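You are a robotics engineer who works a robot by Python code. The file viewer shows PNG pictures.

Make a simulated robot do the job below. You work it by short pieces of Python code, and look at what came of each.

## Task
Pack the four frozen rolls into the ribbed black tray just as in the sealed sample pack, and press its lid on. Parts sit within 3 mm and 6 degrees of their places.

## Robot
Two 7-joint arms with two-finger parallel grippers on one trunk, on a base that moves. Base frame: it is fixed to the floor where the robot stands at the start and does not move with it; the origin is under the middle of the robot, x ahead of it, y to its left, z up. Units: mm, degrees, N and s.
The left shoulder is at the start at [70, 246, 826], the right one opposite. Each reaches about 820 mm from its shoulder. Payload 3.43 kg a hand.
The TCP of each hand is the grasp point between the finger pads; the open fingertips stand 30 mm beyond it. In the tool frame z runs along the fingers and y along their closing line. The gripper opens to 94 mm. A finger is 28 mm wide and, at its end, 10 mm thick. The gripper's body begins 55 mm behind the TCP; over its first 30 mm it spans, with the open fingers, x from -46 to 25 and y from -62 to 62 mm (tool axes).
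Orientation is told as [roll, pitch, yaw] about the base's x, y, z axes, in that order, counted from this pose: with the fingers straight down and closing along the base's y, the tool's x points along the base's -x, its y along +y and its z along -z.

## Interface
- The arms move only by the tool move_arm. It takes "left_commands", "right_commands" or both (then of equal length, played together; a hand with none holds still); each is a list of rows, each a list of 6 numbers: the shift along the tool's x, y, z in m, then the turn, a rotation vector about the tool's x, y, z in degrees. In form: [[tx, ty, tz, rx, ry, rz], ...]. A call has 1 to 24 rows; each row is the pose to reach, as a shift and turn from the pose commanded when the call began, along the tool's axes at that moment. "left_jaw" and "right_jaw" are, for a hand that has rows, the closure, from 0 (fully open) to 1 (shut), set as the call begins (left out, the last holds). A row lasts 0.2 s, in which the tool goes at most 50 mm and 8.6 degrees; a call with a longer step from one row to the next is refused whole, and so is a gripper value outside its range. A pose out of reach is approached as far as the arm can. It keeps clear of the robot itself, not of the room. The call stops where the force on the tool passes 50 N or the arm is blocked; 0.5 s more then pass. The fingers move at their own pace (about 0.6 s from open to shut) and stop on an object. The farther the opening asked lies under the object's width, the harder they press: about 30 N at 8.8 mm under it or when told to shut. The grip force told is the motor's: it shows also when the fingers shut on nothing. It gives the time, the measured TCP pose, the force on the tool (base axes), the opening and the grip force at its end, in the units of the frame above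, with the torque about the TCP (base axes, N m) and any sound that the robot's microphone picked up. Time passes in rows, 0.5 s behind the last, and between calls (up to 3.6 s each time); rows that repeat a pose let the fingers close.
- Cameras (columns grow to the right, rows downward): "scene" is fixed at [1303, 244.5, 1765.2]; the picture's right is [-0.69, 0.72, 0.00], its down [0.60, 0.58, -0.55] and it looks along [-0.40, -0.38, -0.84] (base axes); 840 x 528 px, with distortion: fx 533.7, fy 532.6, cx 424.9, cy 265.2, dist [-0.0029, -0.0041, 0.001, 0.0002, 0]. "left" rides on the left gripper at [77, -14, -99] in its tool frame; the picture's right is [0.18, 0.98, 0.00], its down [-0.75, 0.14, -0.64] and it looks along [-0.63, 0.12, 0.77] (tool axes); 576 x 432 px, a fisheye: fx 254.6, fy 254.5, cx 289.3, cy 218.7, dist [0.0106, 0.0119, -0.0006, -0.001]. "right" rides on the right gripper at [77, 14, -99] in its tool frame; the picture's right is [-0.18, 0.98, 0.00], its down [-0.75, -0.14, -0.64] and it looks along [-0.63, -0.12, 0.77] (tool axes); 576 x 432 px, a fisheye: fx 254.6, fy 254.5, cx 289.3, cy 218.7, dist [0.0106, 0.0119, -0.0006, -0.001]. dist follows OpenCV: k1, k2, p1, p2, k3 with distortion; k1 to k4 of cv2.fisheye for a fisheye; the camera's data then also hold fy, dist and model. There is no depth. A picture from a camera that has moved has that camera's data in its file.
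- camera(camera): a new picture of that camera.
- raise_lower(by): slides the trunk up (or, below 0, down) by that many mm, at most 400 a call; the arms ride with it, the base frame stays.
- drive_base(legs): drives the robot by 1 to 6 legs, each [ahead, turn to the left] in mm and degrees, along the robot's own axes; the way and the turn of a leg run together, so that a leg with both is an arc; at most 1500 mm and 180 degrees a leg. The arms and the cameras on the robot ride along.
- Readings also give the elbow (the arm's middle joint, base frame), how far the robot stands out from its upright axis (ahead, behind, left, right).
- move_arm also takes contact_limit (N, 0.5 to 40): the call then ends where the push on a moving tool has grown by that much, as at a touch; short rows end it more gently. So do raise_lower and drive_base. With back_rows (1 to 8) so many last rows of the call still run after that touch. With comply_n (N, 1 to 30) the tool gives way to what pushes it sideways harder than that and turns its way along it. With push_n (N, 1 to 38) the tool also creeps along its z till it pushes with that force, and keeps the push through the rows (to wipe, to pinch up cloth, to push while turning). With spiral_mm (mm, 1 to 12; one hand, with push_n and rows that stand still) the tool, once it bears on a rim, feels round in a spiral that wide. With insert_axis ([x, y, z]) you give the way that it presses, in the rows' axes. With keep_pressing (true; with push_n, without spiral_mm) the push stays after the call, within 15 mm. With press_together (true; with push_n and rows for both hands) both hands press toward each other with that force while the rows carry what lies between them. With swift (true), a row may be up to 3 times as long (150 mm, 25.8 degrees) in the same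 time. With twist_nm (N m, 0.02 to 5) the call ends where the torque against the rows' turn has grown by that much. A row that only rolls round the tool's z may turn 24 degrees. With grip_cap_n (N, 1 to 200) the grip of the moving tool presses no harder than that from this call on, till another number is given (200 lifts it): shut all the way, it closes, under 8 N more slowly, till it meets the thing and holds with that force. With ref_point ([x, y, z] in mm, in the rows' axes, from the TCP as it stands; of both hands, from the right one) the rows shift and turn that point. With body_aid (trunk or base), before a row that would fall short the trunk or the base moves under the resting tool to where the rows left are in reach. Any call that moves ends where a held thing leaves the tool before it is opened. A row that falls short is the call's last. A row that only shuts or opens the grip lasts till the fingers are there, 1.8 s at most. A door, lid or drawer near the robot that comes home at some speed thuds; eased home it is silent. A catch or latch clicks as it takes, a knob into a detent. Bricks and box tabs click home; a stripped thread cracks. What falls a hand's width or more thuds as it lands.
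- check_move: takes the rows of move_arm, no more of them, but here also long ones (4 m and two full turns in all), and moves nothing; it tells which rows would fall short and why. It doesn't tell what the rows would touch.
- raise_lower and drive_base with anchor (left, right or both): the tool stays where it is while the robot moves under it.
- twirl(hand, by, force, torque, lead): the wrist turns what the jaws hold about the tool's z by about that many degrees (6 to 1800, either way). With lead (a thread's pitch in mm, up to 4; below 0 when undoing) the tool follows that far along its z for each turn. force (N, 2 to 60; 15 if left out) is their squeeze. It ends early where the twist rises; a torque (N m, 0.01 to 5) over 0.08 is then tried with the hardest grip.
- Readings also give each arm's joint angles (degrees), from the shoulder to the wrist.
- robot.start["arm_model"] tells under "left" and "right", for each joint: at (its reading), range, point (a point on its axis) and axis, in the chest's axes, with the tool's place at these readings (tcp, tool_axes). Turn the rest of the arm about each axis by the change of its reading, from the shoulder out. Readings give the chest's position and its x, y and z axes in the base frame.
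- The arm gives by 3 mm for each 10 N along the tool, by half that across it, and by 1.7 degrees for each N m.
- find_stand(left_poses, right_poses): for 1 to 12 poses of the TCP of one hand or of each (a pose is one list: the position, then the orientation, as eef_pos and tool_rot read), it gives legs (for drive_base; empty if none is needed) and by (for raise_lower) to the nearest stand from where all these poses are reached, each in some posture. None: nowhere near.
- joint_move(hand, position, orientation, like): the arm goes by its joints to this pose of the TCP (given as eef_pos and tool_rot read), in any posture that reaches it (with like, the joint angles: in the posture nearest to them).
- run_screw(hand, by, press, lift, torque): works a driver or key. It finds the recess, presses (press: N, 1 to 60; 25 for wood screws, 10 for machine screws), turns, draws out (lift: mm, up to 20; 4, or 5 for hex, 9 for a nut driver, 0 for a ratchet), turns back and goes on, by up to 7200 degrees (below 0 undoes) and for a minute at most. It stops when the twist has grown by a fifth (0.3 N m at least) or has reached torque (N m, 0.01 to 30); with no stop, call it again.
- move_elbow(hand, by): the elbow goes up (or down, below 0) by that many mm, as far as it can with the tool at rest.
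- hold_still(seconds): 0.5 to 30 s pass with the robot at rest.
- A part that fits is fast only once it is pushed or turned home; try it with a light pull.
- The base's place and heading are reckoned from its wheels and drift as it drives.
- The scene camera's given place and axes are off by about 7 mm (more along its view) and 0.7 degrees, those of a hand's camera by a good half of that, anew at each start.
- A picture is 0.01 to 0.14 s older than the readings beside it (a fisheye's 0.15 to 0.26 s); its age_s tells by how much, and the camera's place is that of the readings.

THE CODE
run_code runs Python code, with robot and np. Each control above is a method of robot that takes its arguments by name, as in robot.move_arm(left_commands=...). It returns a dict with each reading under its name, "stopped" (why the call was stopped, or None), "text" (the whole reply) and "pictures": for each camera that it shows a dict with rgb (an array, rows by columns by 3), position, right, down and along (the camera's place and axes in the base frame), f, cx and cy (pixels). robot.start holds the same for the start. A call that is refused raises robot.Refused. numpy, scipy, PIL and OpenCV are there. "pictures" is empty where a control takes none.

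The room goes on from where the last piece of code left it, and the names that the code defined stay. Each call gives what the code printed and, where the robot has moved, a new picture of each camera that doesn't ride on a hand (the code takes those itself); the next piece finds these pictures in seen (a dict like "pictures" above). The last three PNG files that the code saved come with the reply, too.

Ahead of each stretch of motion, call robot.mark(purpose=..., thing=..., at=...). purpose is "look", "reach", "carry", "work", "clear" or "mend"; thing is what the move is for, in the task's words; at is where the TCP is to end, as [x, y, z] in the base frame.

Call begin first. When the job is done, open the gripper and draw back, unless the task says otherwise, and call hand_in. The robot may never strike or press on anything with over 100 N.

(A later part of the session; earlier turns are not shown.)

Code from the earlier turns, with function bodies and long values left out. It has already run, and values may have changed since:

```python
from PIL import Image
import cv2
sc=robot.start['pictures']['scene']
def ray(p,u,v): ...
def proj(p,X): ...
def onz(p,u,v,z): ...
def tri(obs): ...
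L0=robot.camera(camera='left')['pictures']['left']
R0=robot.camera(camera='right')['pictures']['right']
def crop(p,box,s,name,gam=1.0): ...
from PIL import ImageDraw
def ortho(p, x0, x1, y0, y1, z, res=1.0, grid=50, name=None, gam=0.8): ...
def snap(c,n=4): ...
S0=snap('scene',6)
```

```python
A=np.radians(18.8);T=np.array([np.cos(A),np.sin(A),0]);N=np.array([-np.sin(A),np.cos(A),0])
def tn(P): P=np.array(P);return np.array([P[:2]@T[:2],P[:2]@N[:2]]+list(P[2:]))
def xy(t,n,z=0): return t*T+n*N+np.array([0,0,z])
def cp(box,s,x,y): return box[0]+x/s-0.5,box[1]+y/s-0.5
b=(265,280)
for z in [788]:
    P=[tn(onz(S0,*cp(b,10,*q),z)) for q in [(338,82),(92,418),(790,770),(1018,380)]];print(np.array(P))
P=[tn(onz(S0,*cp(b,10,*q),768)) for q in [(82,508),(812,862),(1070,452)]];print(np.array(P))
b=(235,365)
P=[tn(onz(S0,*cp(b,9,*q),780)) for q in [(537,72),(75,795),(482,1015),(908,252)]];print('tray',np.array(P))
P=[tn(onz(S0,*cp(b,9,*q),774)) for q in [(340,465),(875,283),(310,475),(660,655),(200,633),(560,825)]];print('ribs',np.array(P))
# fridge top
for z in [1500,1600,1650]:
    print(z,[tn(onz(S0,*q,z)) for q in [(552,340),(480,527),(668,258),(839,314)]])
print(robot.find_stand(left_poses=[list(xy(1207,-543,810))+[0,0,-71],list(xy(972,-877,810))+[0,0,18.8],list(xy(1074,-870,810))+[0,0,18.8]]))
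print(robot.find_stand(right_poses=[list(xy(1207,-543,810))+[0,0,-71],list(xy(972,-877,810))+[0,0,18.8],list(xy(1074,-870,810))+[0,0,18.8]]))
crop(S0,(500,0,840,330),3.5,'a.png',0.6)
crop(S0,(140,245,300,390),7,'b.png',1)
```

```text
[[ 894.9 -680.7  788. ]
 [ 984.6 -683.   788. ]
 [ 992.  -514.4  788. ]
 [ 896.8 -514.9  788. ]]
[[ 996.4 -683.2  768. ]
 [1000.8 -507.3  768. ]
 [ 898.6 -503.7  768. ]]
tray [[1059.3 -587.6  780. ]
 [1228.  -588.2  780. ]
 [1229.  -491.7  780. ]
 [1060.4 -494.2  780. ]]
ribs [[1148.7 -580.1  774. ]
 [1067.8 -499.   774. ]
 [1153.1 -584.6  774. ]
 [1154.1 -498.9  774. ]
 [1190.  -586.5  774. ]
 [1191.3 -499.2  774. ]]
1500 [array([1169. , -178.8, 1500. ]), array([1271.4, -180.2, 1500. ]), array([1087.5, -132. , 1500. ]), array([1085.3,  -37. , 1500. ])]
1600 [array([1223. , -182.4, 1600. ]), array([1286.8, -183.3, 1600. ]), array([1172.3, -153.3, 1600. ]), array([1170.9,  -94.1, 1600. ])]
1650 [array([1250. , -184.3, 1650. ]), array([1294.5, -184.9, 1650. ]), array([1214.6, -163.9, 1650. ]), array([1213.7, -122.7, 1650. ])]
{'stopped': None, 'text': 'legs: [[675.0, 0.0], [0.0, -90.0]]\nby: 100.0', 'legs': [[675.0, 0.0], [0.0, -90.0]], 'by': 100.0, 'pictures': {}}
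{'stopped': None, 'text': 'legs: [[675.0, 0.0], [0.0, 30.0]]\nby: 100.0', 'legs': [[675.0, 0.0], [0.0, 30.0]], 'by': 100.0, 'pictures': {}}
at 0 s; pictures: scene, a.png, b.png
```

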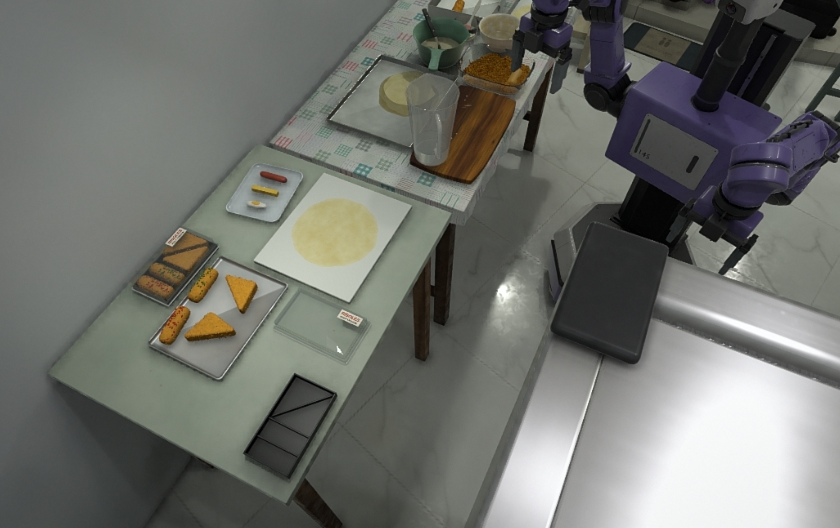

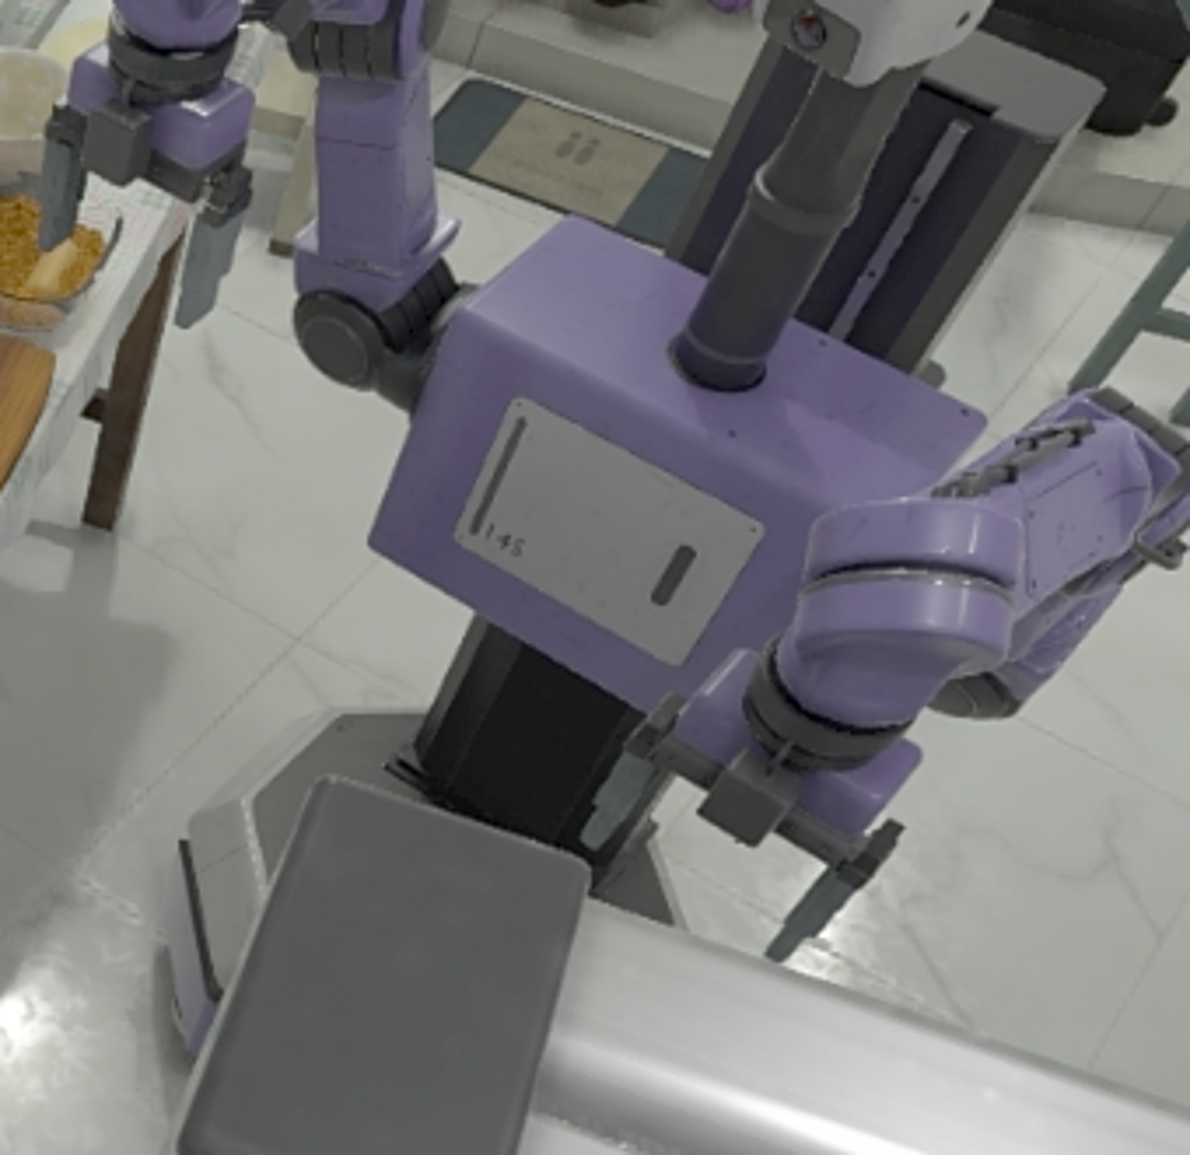

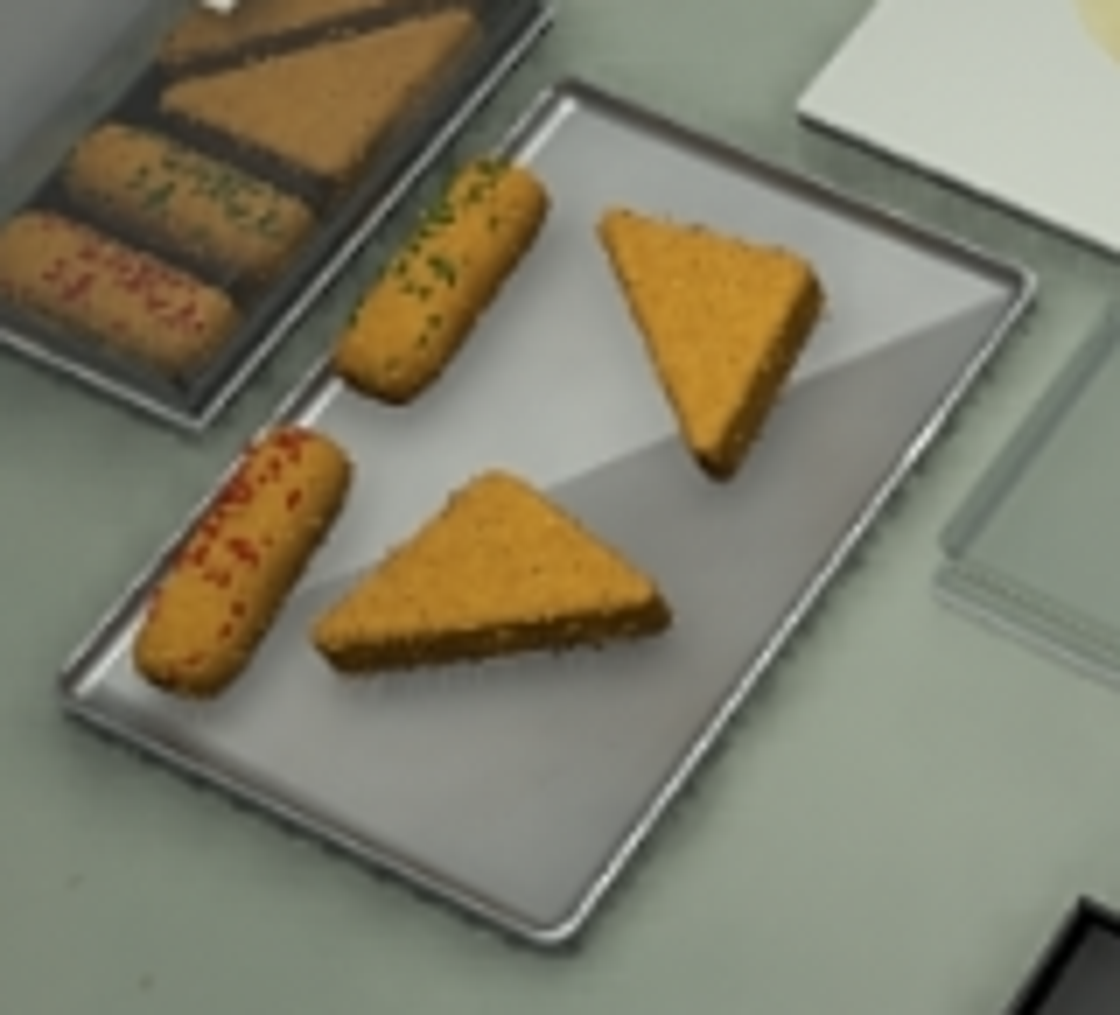

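```python
from scipy.spatial.transform import Rotation as Rot
from scipy.optimize import least_squares
for z in [100,200,300]:
    print(z,[onz(S0,*cp((500,0),3.5,*q),z)[:2] for q in [(335,715),(420,715),(245,795),(195,810),(180,840),(215,990),(170,1010),(195,1060),(655,820),(685,925)]])
for z in [600,650,700]: print('chest low',z,onz(S0,*cp((500,0),3.5,370,545),z))
for z in [880,900,920]: print('chest top',z,[onz(S0,*cp((500,0),3.5,*q),z) for q in [(460,310),(570,215),(985,420)]])
ortho(S0,-500,500,-500,500,200,res=1,grid=100,name='a.png',gam=0.5)
AM=robot.start['arm_model']
def fk(h,q):
    m=AM[h];R=np.eye(3);p=np.zeros(3);pts=[]
    for i in range(7):
        a=np.array(m['axis'][i]);a=a/np.linalg.norm(a);c=np.array(m['point'][i]);Ri=Rot.from_rotvec(a*np.radians(q[i]-m['at'][i])).as_matrix()
        pts.append(R@c+p)
        p=R@(c-Ri@c)+p;R=R@Ri
    return R@np.array(m['tcp'])+p,R@np.array(m['tool_axes']).T,np.array(pts)
print(fk('left',[0,0,0,0,0,0,0]));print(fk('right',[0,0,0,0,0,0,0]))
print(robot.check_move(left_commands=[[0.2,0,0,0,0,0]])['text'])
print(robot.check_move(left_commands=[[0.3,0,0,0,0,0]])['text'])
print([a for a in dir(robot) if not a.startswith('_')])
```

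```text
100 [array([-181.3, -222.7]), array([-249.4, -151.8]), array([ -13. , -229.8]), array([  43. , -257.8]), array([  88.3, -245.1]), array([ 220.9, -102.6]), array([ 273.2, -121.9]), array([303.8, -67.8]), array([-300. ,  119.7]), array([-194.6,  212.6])]
200 [array([ -92.2, -194.7]), array([-156.2, -128. ]), array([  66. , -201.4]), array([ 118.7, -227.6]), array([ 161.2, -215.7]), array([285.9, -81.7]), array([335. , -99.9]), array([363.8, -49. ]), array([-203.7,  127.2]), array([-104.7,  214.5])]
300 [array([  -3. , -166.6]), array([ -63. , -104.2]), array([ 145.1, -172.9]), array([ 194.4, -197.5]), array([ 234.2, -186.3]), array([350.8, -60.9]), array([396.9, -77.9]), array([423.8, -30.3]), array([-107.4,  134.7]), array([-14.7, 216.4])]
chest low 600 [  81.9 -168.4  600. ]
chest low 650 [ 134.3 -150.7  650. ]
chest low 700 [ 186.7 -133.   700. ]
chest top 880 [array([ 127.1, -154.4,  880. ]), array([ -28.2, -153.8,  880. ]), array([-24.7, 172.1, 880. ])]
chest top 900 [array([ 153.7, -145.4,  900. ]), array([   1.8, -144.8,  900. ]), array([  5.3, 173.7, 900. ])]
chest top 920 [array([ 180.3, -136.4,  920. ]), array([  31.9, -135.8,  920. ]), array([ 35.3, 175.3, 920. ])]
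(array([  70. ,  246.4, -813.9]), array([[-1., -0.,  0.],
       [-0.,  1.,  0.],
       [-0.,  0., -1.]]), array([[  69.9,  177.1,    0.1],
       [  69.9,  246.3,    0.1],
       [  69.9,  246.3,  -86.8],
       [  40.2,  246.4, -289.4],
       [  69.9,  246.3, -396.4],
       [  70. ,  246.4, -623.9],
       [  70. ,  246.4, -678.9]]))
(array([  70. , -246.3, -813.9]), array([[-1., -0.,  0.],
       [-0.,  1.,  0.],
       [-0.,  0., -1.]]), array([[  69.9, -177.1,    0.1],
       [  69.9, -246.3,    0.1],
       [  70. , -246.3,  -86.7],
       [  40.4, -246.3, -289.4],
       [  70. , -246.3, -396.5],
       [  70. , -246.3, -623.9],
       [  70. , -246.3, -678.9]]))
every row is in reach
every row is in reach
['Refused', 'start']
at 0 s; pictures: scene, a.png
```

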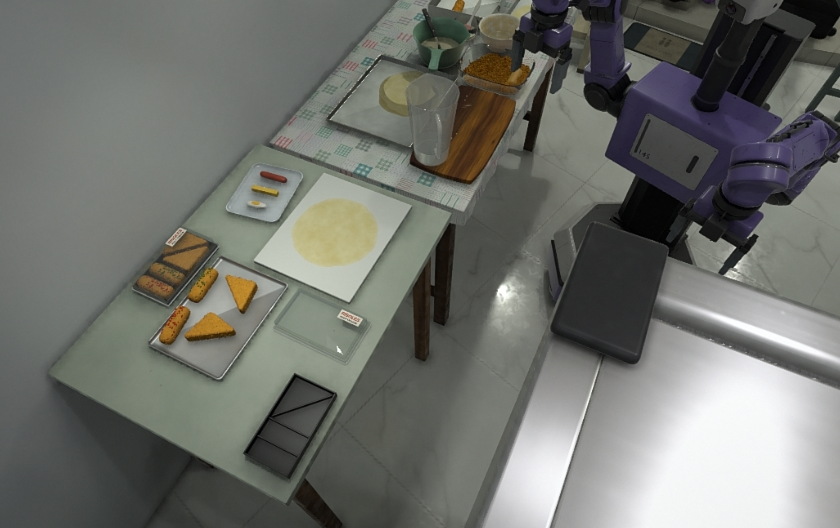

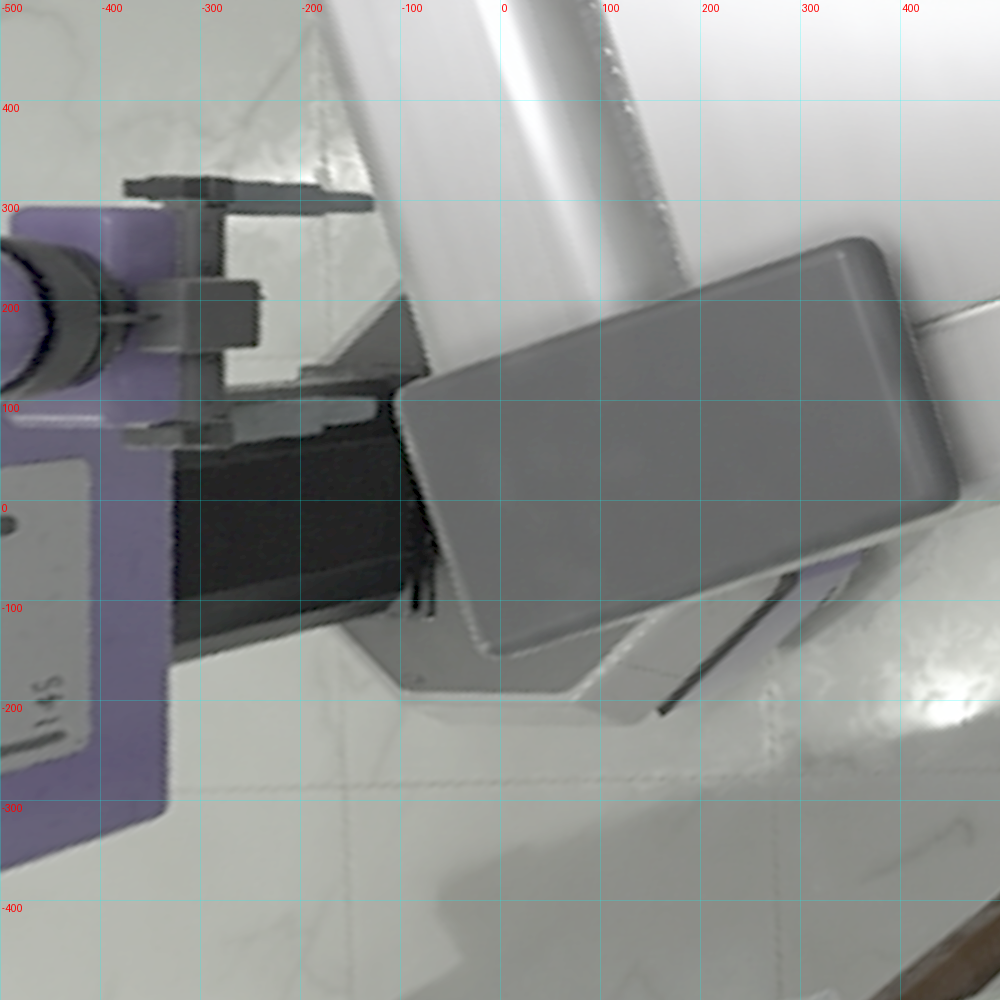

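```python
RD=np.diag([-1.,1,-1])
def Rm(rpy): return Rot.from_euler('xyz',rpy,degrees=True).as_matrix()@RD
ST=dict(robot.start)
def upd(r):
    for k,v in r.items():
        if k not in('pictures',): ST[k]=v
    return r
def pose(h): return np.array(ST[h+'_eef_pos'],float),Rm(ST[h+'_tool_rot'])
def row(p0,R0_,p,R): return list(R0_.T@(np.array(p,float)-p0)/1000)+list(np.degrees(Rot.from_matrix(R0_.T@R).as_rotvec()))
print('jug top',tri([(S0,433,92),(R0,268/2,462/2)]),'jug bottom',tri([(S0,431,152),(R0,375/2,345/2)]))
hd=3.;bx,by=699.7,18.3;up=250
Rz=Rot.from_euler('z',hd,degrees=True).as_matrix()
p0,Rr=pose('right')
for nm,t,n,z,ps in [('red',1074,-860,810,[-80,100]),('green',972,-865,810,[-87,93]),('t1',942,-790,810,[-37]),('t2',1048,-800,810,[-13,-58]),('slot',1207,-540,810,[0,-90]),('lid',945,-597,810,[-90]),('lidup',945,-597,900,[-90,0]),('hi',1100,-600,1050,[0,-90])]:
    for psi in ps:
        P=Rz.T@(xy(t,n,z)-[bx,by,up])
        print(nm,psi,P,robot.check_move(right_commands=[row(p0,Rr,P,Rm([0,0,psi+18.8-hd]))])['text'])
p0,Rl=pose('left')
for P in [(310,30,900),(300,40,850),(320,20,1000)]:
    print(P,robot.check_move(left_commands=[row(p0,Rl,P,Rm([0,0,-40]))])['text'])
```

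```text
jug top (array([ 537.2, -472.7,  948.1]), [17.5, 17.5]) jug bottom (array([ 555.8, -461.9,  765.5]), [14.3, 14.3])
red -80 [ 567.9 -516.7  560. ] every row is in reach
red 100 [ 567.9 -516.7  560. ] every row is in reach
green -87 [ 471.1 -549.3  560. ] every row is in reach
green 93 [ 471.1 -549.3  560. ] every row is in reach
t1 -37 [ 421.8 -485.3  560. ] every row is in reach
t2 -13 [ 526.5 -466.1  560. ] every row is in reach
t2 -58 [ 526.5 -466.1  560. ] every row is in reach
slot 0 [ 608.7 -172.6  560. ] every row is in reach
slot -90 [ 608.7 -172.6  560. ] every row is in reach
lid -90 [ 372.1 -298.8  560. ] every row is in reach
lidup -90 [ 372.1 -298.8  650. ] every row is in reach
lidup 0 [ 372.1 -298.8  650. ] every row is in reach
hi 0 [ 522.1 -259.5  800. ] every row is in reach
hi -90 [ 522.1 -259.5  800. ] every row is in reach
(310, 30, 900) every row is in reach
(300, 40, 850) every row is in reach
(320, 20, 1000) every row is in reach
at 0 s; pictures: scene
```

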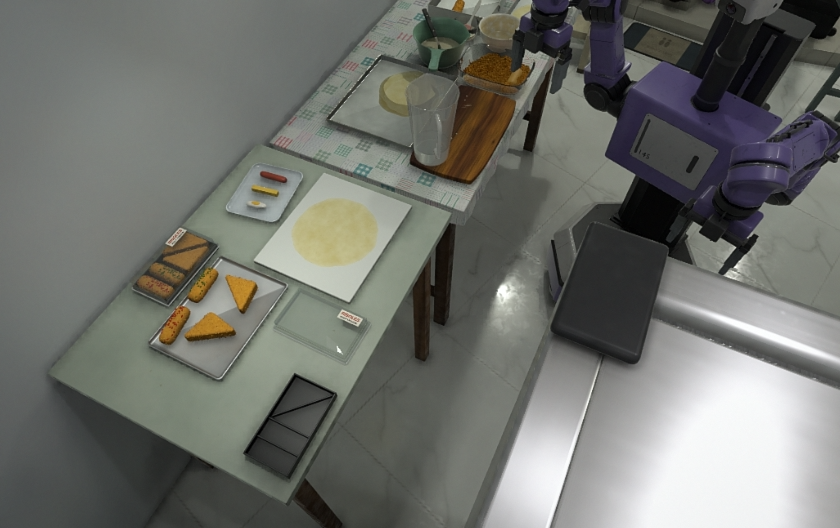

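```python
from scipy.spatial.transform import Slerp
def brief(r,h='right'):
    print('t',r.get('t'),'stop',r.get('stopped'),'pos',r[h+'_eef_pos'],'rot',r[h+'_tool_rot'],'F',r[h+'_wrist_force'],'M',r[h+'_wrist_torque'],'gap',r[h+'_finger_gap'],'grip',r[h+'_finger_force'],'q',r[h+'_joint angles'],'elbow',r[h+'_elbow'])
    for l in r['text'].split('\n'):
        if not l.startswith(('left_','right_','t:','trunk','robot x','stands','chest')): print('  >',l)
def path(h,wps,v=42,w=8.0,blend=25,nmin=2):
    # wps: list of (pos, R); smooth path from the present pose
    p0,R0_=pose(h)
    Ps=[p0]+[np.array(p,float) for p,R in wps];Rs=[R0_]+[R for p,R in wps]
    c=[0]
    for i in range(1,len(Ps)):
        c.append(c[-1]+max(np.linalg.norm(Ps[i]-Ps[i-1])/v,np.degrees(Rot.from_matrix(Rs[i-1].T@Rs[i]).magnitude())/w,1e-3))
    c=np.array(c);sl=Slerp(c,Rot.from_matrix(Rs));Ps=np.array(Ps);L=c[-1]
    n=max(nmin,int(np.ceil(L+1.2)))
    wt=np.ones(n);wt[0]=.55;wt[-1]=.4
    if n>4: wt[-2]=.85
    s=np.cumsum(wt)/wt.sum()*L;out=[]
    for u in s:
        u=min(u,L);b=min(blend/v,u,L-u);us=np.linspace(u-b,u+b,9)
        out.append((np.array([np.interp(us,c,Ps[:,k]).mean() for k in range(3)]),sl(u).as_matrix()))
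    return out
def go(h,wps,jaw=None,v=42,w=8.0,blend=25,nmin=2,hold=0,**kw):
    pts=path(h,wps,v,w,blend,nmin);pts+= [pts[-1]]*hold
    assert len(pts)<=24,len(pts)
    p0,R0_=pose(h)
    a={h+'_commands':[row(p0,R0_,p,R) for p,R in pts]}
    if jaw is not None: a[h+'_jaw']=float(jaw)
    r=upd(robot.move_arm(**a,**kw));brief(r,h);return r
robot.mark(purpose='reach',thing='frozen rolls',at=[1159,-212,1083])
r=upd(robot.raise_lower(by=250,anchor='both'));print(r['text'])
r=go('left',[((290,10,1002),Rm([0,0,-40]))]);print(r['text'])
```

```text
t: 4.2
left_eef_pos: [546.1, 215.4, 1002.2]
left_tool_rot: [0.0, 0.0, -0.1]
left_wrist_force: [-0.1, 0.4, 0.4]
left_wrist_torque: [-0.01, 0.01, 0.03]
left_finger_gap: 94.1
left_finger_force: 0.1
left_joint angles: [151.2, 0.3, 5.2, 88.0, 17.8, -74.7, 26.7]
left_elbow: [236.0, 242.9, 1314.9]
right_eef_pos: [446.6, -254.0, 1082.3]
right_tool_rot: [0.1, 0.0, 0.0]
right_wrist_force: [0.2, -0.2, -0.2]
right_wrist_torque: [0.0, 0.0, 0.0]
right_finger_gap: 94.1
right_finger_force: 0.1
right_joint angles: [165.3, 38.8, 28.8, 105.9, -11.2, -98.5, 62.7]
right_elbow: [158.1, -418.1, 1297.1]
trunk travel left (down, up): [-656.0, 184.0]
robot x, y, heading: [1.9, -0.8, 0.2]
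stands out: [602.0, 272.0, 309.0, 496.0]
chest position: [0.8, -0.2, 1076.5]
chest axes: [[1.0, 0.0, -0.0001], [0.0, 1.0, 0.0], [0.0001, 0.0, 1.0]]
t 6.6 stop None pos [290.4, 10.0, 1002.9] rot [0.3, -0.1, -40.0] F [-1.0, -0.2, 0.5] M [0.01, 0.01, 0.0] gap 94.1 grip 0.1 q [164.0, 11.4, 56.2, 124.8, -5.1, -67.7, 46.3] elbow [164.1, 278.8, 1348.8]
  > left joints allow a turn about the tool's z of: [310.0, -130.0]
t: 6.6
left_eef_pos: [290.4, 10.0, 1002.9]
left_tool_rot: [0.3, -0.1, -40.0]
left_wrist_force: [-1.0, -0.2, 0.5]
left_wrist_torque: [0.01, 0.01, 0.0]
left_finger_gap: 94.1
left_finger_force: 0.1
left_joint angles: [164.0, 11.4, 56.2, 124.8, -5.1, -67.7, 46.3]
left_elbow: [164.1, 278.8, 1348.8]
right_eef_pos: [446.5, -254.2, 1082.9]
right_tool_rot: [0.1, -0.1, 0.0]
right_wrist_force: [0.5, -0.8, 0.1]
right_wrist_torque: [-0.02, 0.01, -0.02]
right_finger_gap: 94.1
right_finger_force: 0.1
right_joint angles: [165.4, 38.8, 28.8, 105.8, -11.0, -98.7, 62.7]
right_elbow: [154.9, -412.0, 1296.8]
left joints allow a turn about the tool's z of: [310.0, -130.0]
trunk travel left (down, up): [-656.0, 184.0]
robot x, y, heading: [1.9, -0.8, 0.2]
stands out: [505.0, 272.0, 355.0, 496.0]
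chest position: [0.8, -0.3, 1076.1]
chest axes: [[1.0, 0.0, -0.0001], [0.0, 1.0, 0.0002], [0.0001, -0.0002, 1.0]]
at 7 s; pictures: scene
```

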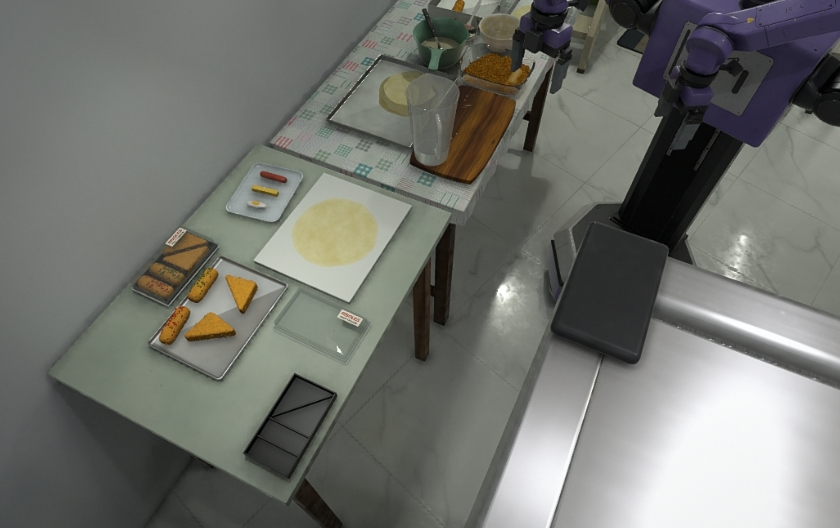

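```python
robot.mark(purpose='reach',thing='frozen rolls',at=[1159,-212,1083])
r=upd(robot.drive_base(legs=[[700,3]]));print(r['text'])
V={}
def look(name,h='right',n=3):
    p=snap(h,n);p['tcp'],p['Rt']=pose(h);p['hand']=h;p['gap']=ST[h+'_finger_gap'];V[name]=p
    crop(p,(0,0,576,432),2,name+'.png',0.8);return p
look('r1');look('l1','left')
```

```text
t: 10.6
left_eef_pos: [990.8, 46.7, 1003.5]
left_tool_rot: [0.0, 0.0, -36.6]
left_wrist_force: [-1.5, 0.7, -0.5]
left_wrist_torque: [0.01, 0.0, 0.01]
left_finger_gap: 94.1
left_finger_force: 0.0
left_joint angles: [163.9, 11.6, 56.1, 124.9, -5.1, -67.6, 46.2]
left_elbow: [852.1, 311.8, 1346.8]
right_eef_pos: [1161.5, -207.5, 1082.5]
right_tool_rot: [0.0, -0.1, 3.3]
right_wrist_force: [-0.1, -0.2, -0.4]
right_wrist_torque: [0.03, 0.03, 0.0]
right_finger_gap: 94.1
right_finger_force: 0.0
right_joint angles: [165.4, 38.7, 28.8, 105.8, -11.0, -98.7, 62.7]
right_elbow: [878.7, -388.3, 1294.4]
trunk travel left (down, up): [-656.0, 184.0]
robot x, y, heading: [701.1, 20.5, 3.3]
stands out: [505.0, 272.0, 356.0, 496.0]
chest position: [700.4, 21.5, 1075.6]
chest axes: [[0.9983, 0.0577, 0.0004], [-0.0577, 0.9983, 0.0001], [-0.0004, -0.0001, 1.0]]
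at 11 s; pictures: scene, r1.png, l1.png
```

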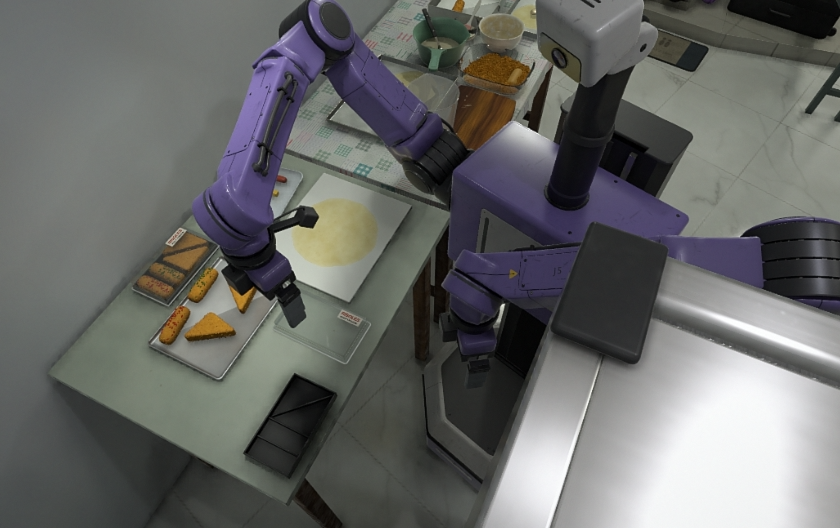

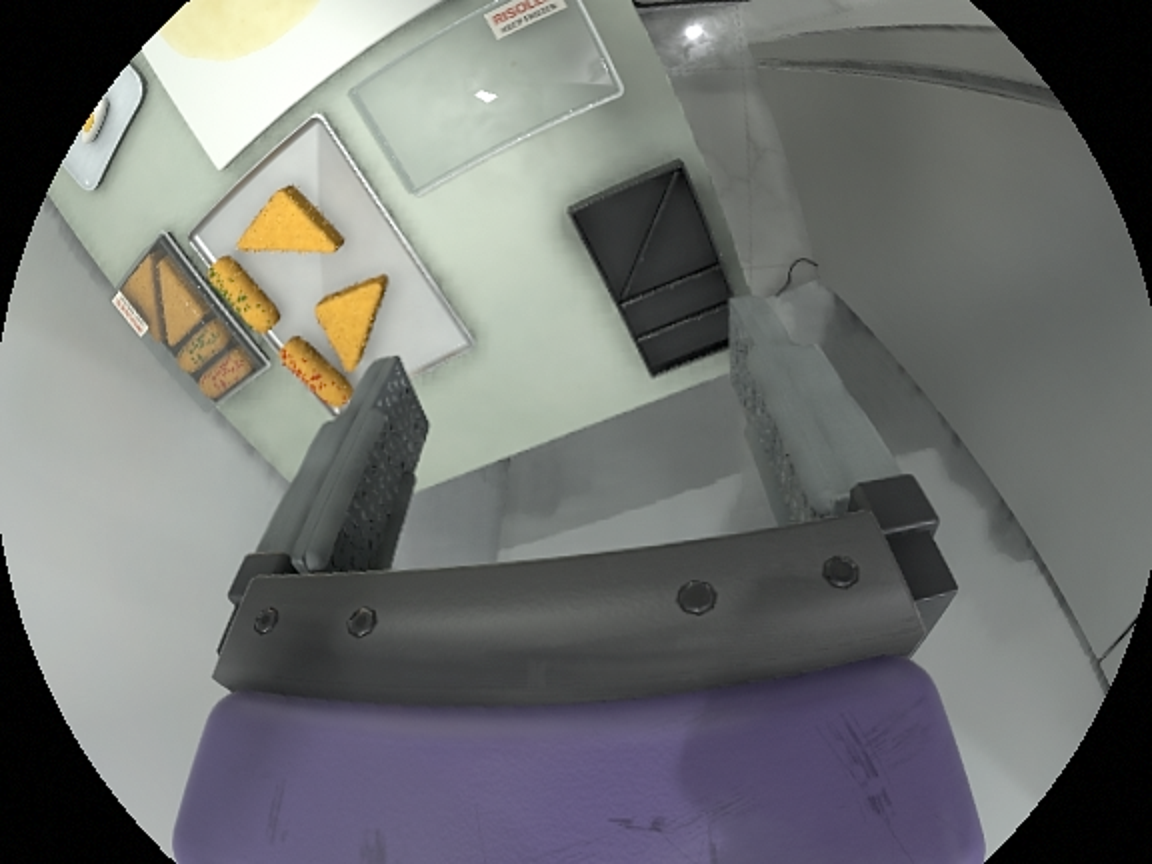

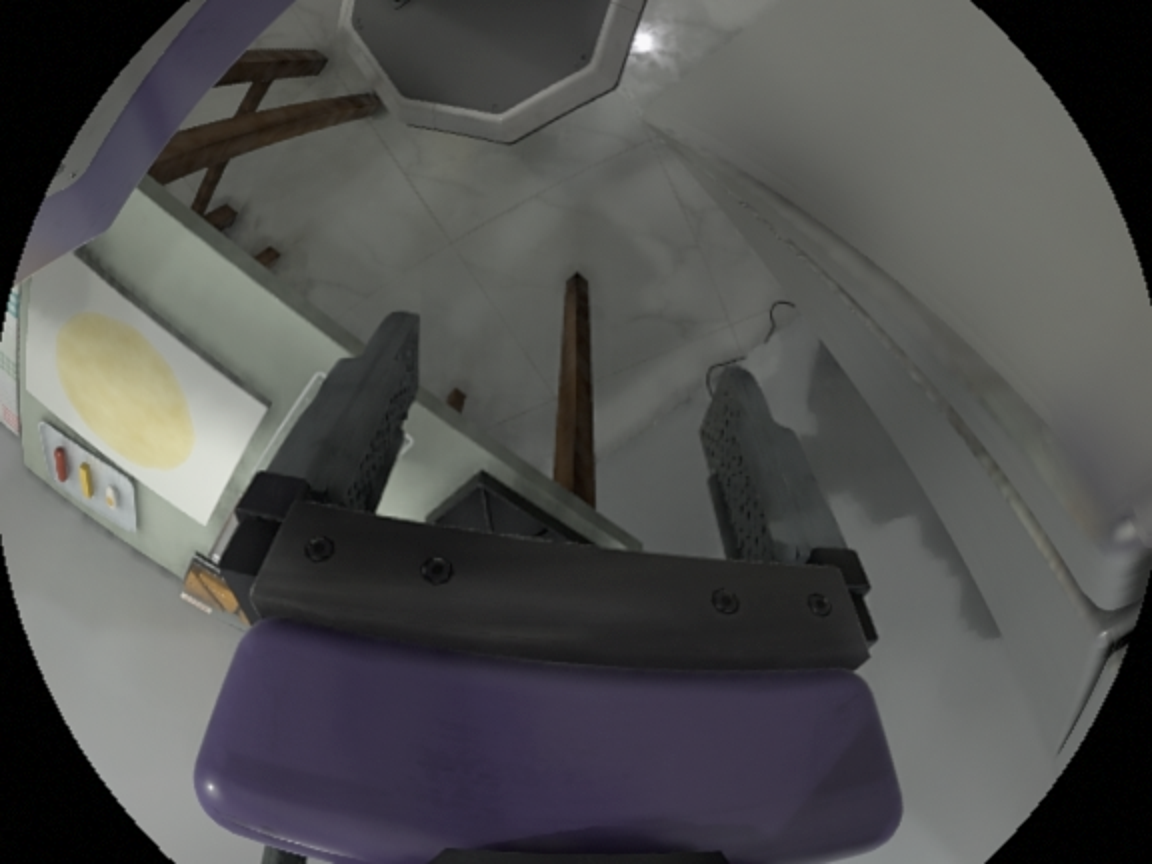

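```python
r1=V['r1'];h2=lambda x,y:(x/2-.5,y/2-.5)
bt=(235,365);bb=(140,245)
for nm,s,q in [('tray00',cp(bt,9,537,72),(567,210)),('tray01',cp(bt,9,908,252),(680,159)),('tray10',cp(bt,9,75,795),(652,377)),
   ('bake a',cp(bb,7,1030,280),(317,115)),('bake b',cp(bb,7,552,940),(472,343)),('bake c',cp(bb,7,567,82),(191,240)),('board',cp(bb,7,797,110),(221,169)),('t1 apex',cp(bb,7,805,262),(286,190))]:
    X,e=tri([(S0,*s),(r1,*h2(*q))]);print(nm,tn(X),e)
def orthoTN(p,t0,t1,n0,n1,z,res=0.25,grid=20,name=None,gam=0.8,gain=1):
    ts=np.arange(t0,t1,res)+res/2;ns=np.arange(n1,n0,-res)-res/2
    X,Y=np.meshgrid(ts,ns);P=X.reshape(-1,1)*T+Y.reshape(-1,1)*N+np.array([0,0,z])
    uv=proj(p,P).astype(np.float32)
    a=cv2.remap(p['rgb'],uv[:,0].reshape(X.shape),uv[:,1].reshape(X.shape),cv2.INTER_CUBIC)
    a=(255*(np.clip(a*float(gain),0,255)/255.)**gam).astype(np.uint8)
    im=Image.fromarray(a);d=ImageDraw.Draw(im,'RGBA')
    if grid:
        for x in np.arange(np.ceil(t0/grid)*grid,t1,grid):
            d.line([((x-t0)/res,0),((x-t0)/res,im.height)],fill=(0,255,255,50));d.text(((x-t0)/res+2,2),str(int(x)),fill=(255,0,0,255))
        for y in np.arange(np.ceil(n0/grid)*grid,n1,grid):
            d.line([(0,(n1-y)/res),(im.width,(n1-y)/res)],fill=(0,255,255,50));d.text((2,(n1-y)/res+2),str(int(y)),fill=(255,0,0,255))
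    if name: im.save(name)
    return im
orthoTN(r1,860,1260,-1020,-460,785,res=0.5,name='a.png')
```

```text
tray00 [1054.5 -593.9  762.6] [0.8, 0.8]
tray01 [1054.4 -495.3  766.6] [4.1, 4.1]
tray10 [1228.1 -589.7  778.4] [0.9, 0.9]
bake a [ 857.  -763.7  688.9] [3.2, 3.2]
bake b [1128.3 -730.2  757.2] [3.5, 3.5]
bake c [ 889.4 -893.1  785. ] [9.5, 9.5]
board [ 848.1 -850.8  737.8] [9.1, 9.1]
t1 apex [ 908.2 -797.8  755.8] [3.9, 3.9]
at 11 s; pictures: a.png
```

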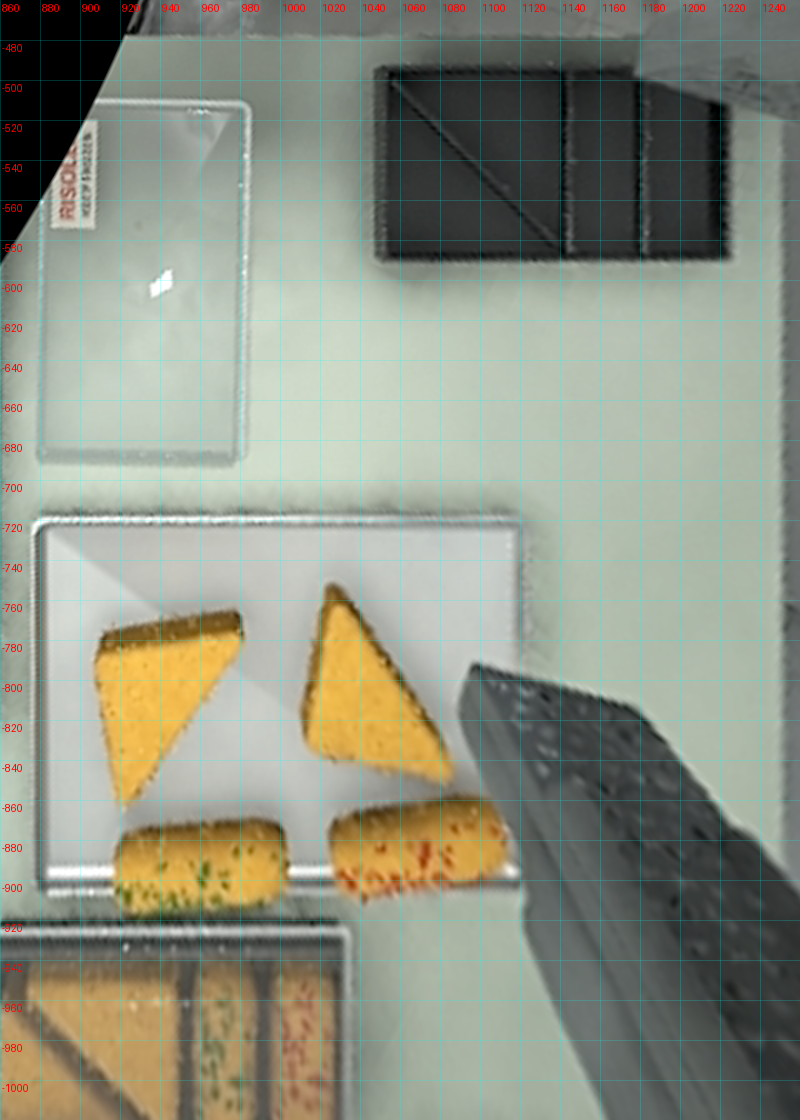

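```python
def Rp(psi): return Rm([0,0,psi+18.8])
robot.mark(purpose='reach',thing='first triangular roll',at=list(xy(930,-795,805)))
go('right',[(xy(995,-680,970),Rp(15))]);look('r2')
go('right',[(xy(935,-795,880),Rp(53))]);look('r3')
```

```text
t 13.0 stop None pos [1163.8, -322.0, 970.4] rot [0.1, 0.2, 33.8] F [-0.3, -0.7, -0.4] M [0.04, -0.01, 0.01] gap 94.1 grip 0.0 q [152.9, 71.9, 33.8, 112.0, -38.4, -108.2, 35.1] elbow [873.1, -488.2, 1159.8]
  > right joints allow a turn about the tool's z of: [220.0, -210.0]
t 14.7 stop None pos [1139.8, -451.3, 879.8] rot [-0.2, -0.1, 71.8] F [0.2, -0.5, 0.7] M [-0.01, 0.0, -0.03] gap 94.1 grip 0.1 q [148.3, 98.4, 35.6, 106.7, -56.5, -117.2, -17.4] elbow [807.7, -507.2, 1044.0]
  > right joints allow a turn about the tool's z of: [190.0, -160.0]
at 15 s; pictures: scene, r2.png, r3.png
```

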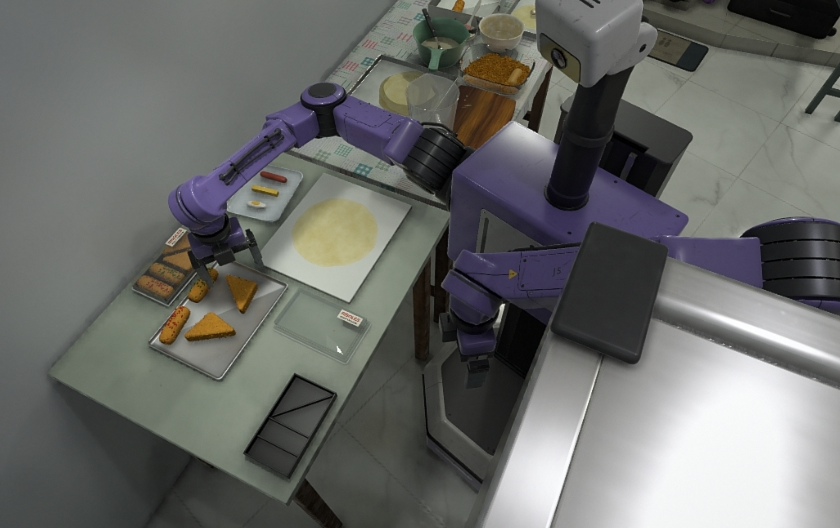

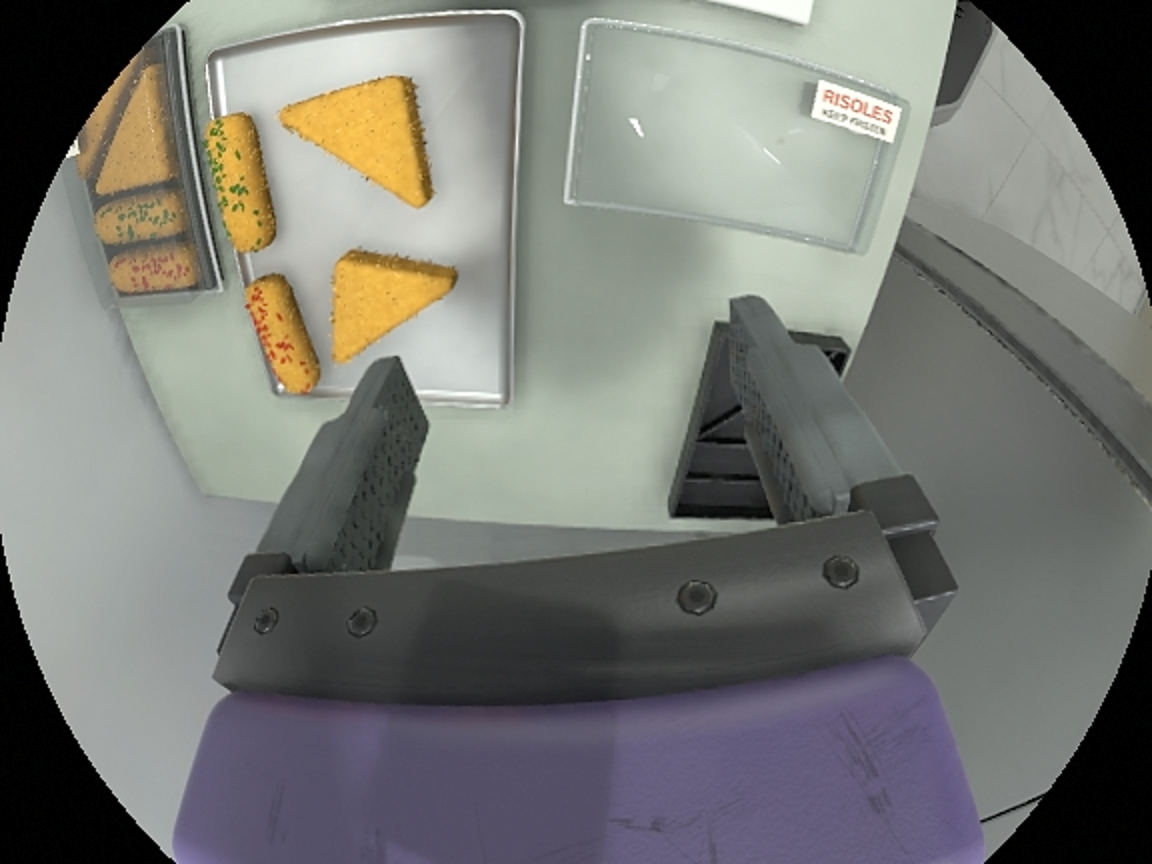

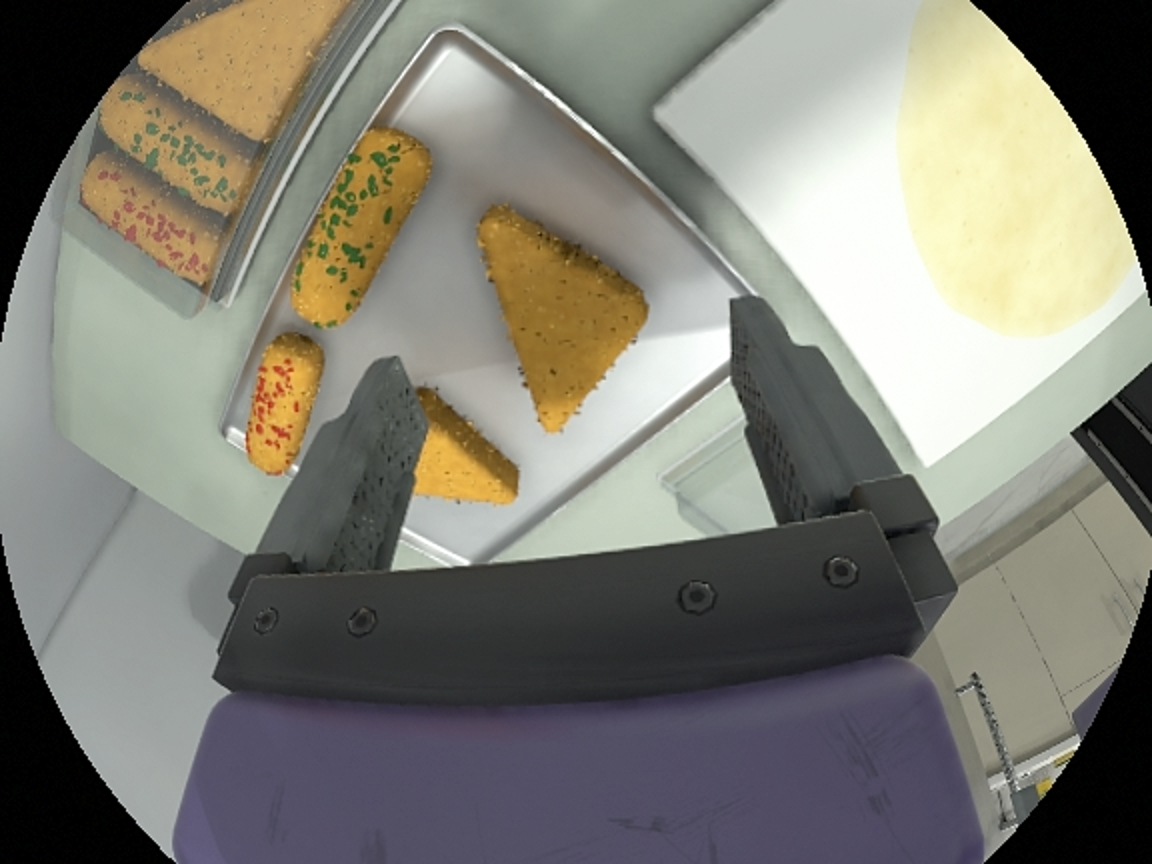

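```python
def side(ims,name):
    W=sum(i.width for i in ims);H=max(i.height for i in ims);o=Image.new('RGB',(W,H));x=0
    for i in ims: o.paste(i,(x,0));x+=i.width
    o.save(name)
r2,r3=V['r2'],V['r3']
for nm,obs in dict(board=[(r1,221,169),(r3,654,112)],bakec=[(r1,191,240),(r2,209,54),(r3,447,27)],bakea=[(r1,317,115),(r2,520,14)],bakeb=[(r1,472,343),(r2,509,405)],boardb=[(r2,808,24),(r3,927,465)],lab=[(r1,499,40),(r2,812,116)]).items():
    X,e=tri([(p,*h2(u,v)) for p,u,v in obs]);print(nm,tn(X),e)
def montage(items,name,hw=11,s=12,cols=5,gam=0.8):
    w=2*hw*s;o=Image.new('RGB',(cols*w,((len(items)+cols-1)//cols)*w))
    for i,(lab,p,u,v) in enumerate(items):
        g=(np.arange(w)+.5)/s-hw;X,Y=np.meshgrid(g+u,g+v)
        a=cv2.remap(p['rgb'],X.astype(np.float32),Y.astype(np.float32),cv2.INTER_CUBIC).astype(float)
        lo,hi=np.percentile(a,[.5,99.5]);a=(255*np.clip((a-lo)/(hi-lo+1),0,1)**gam).astype(np.uint8)
        im=Image.fromarray(a);d=ImageDraw.Draw(im);c=w/2
        for k in(-1,1): d.line([(c+k*4,c),(c+k*24,c)],fill=(255,0,255));d.line([(c,c+k*4),(c,c+k*24)],fill=(255,0,255))
        d.rectangle([0,0,w-1,w-1],outline=(0,0,255));d.text((3,3),'%s %.1f %.1f'%(lab,u,v),fill=(255,0,0))
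        o.paste(im,((i%cols)*w,(i//cols)*w))
    o.save(name)
orthoTN(r2,850,1140,-940,-700,785,res=0.25,name='a.png')
orthoTN(r3,850,1140,-940,-700,785,res=0.25,name='b.png')
for p in (r1,r2,r3): print(p['Rt'].T@(p['position']-p['tcp']),(p['Rt'].T@np.array([p['right'],p['down'],p['along']]).T).T.round(4).tolist())
# finger model
im=crop(r1,(0,0,576,432),2,'c.png',0.8);d=ImageDraw.Draw(im)
for sy in(-1,1):
    for x,y,z in[(14,47,30),(14,57,30),(-14,47,30),(14,47,0),(-14,47,0)]:
        u,v=(proj(r1,r1['tcp']+r1['Rt']@np.array([x,sy*y,z]))[0]+.5)*2;d.ellipse([u-2,v-2,u+2,v+2],fill=(255,0,0))
im.save('c.png')
```

```text
board [ 861.8 -820.5  794.5] [3.4, 3.4]
bakec [ 886.5 -892.8  798.2] [1.2, 0.5, 1.4]
bakea [ 882.4 -717.1  796.9] [1.9, 1.9]
bakeb [1113.5 -715.1  802.3] [2.4, 2.4]
boardb [ 865.6 -574.2  793.5] [0.2, 0.2]
lab [ 913.7 -571.1  814. ] [1.8, 1.8]
[  77.    13.9 -100.1] [[-0.1838, 0.9831, 0.0002], [-0.754, -0.1409, -0.6417], [-0.6307, -0.118, 0.767]]
[ 79.1  14.6 -99.5] [[-0.1807, 0.9835, 0.0011], [-0.7534, -0.1378, -0.643], [-0.6322, -0.117, 0.7659]]
[  78.1   15.7 -101. ] [[-0.1827, 0.9831, -0.0008], [-0.7525, -0.1404, -0.6435], [-0.6328, -0.1169, 0.7654]]
at 15 s; pictures: a.png, b.png, c.png
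```

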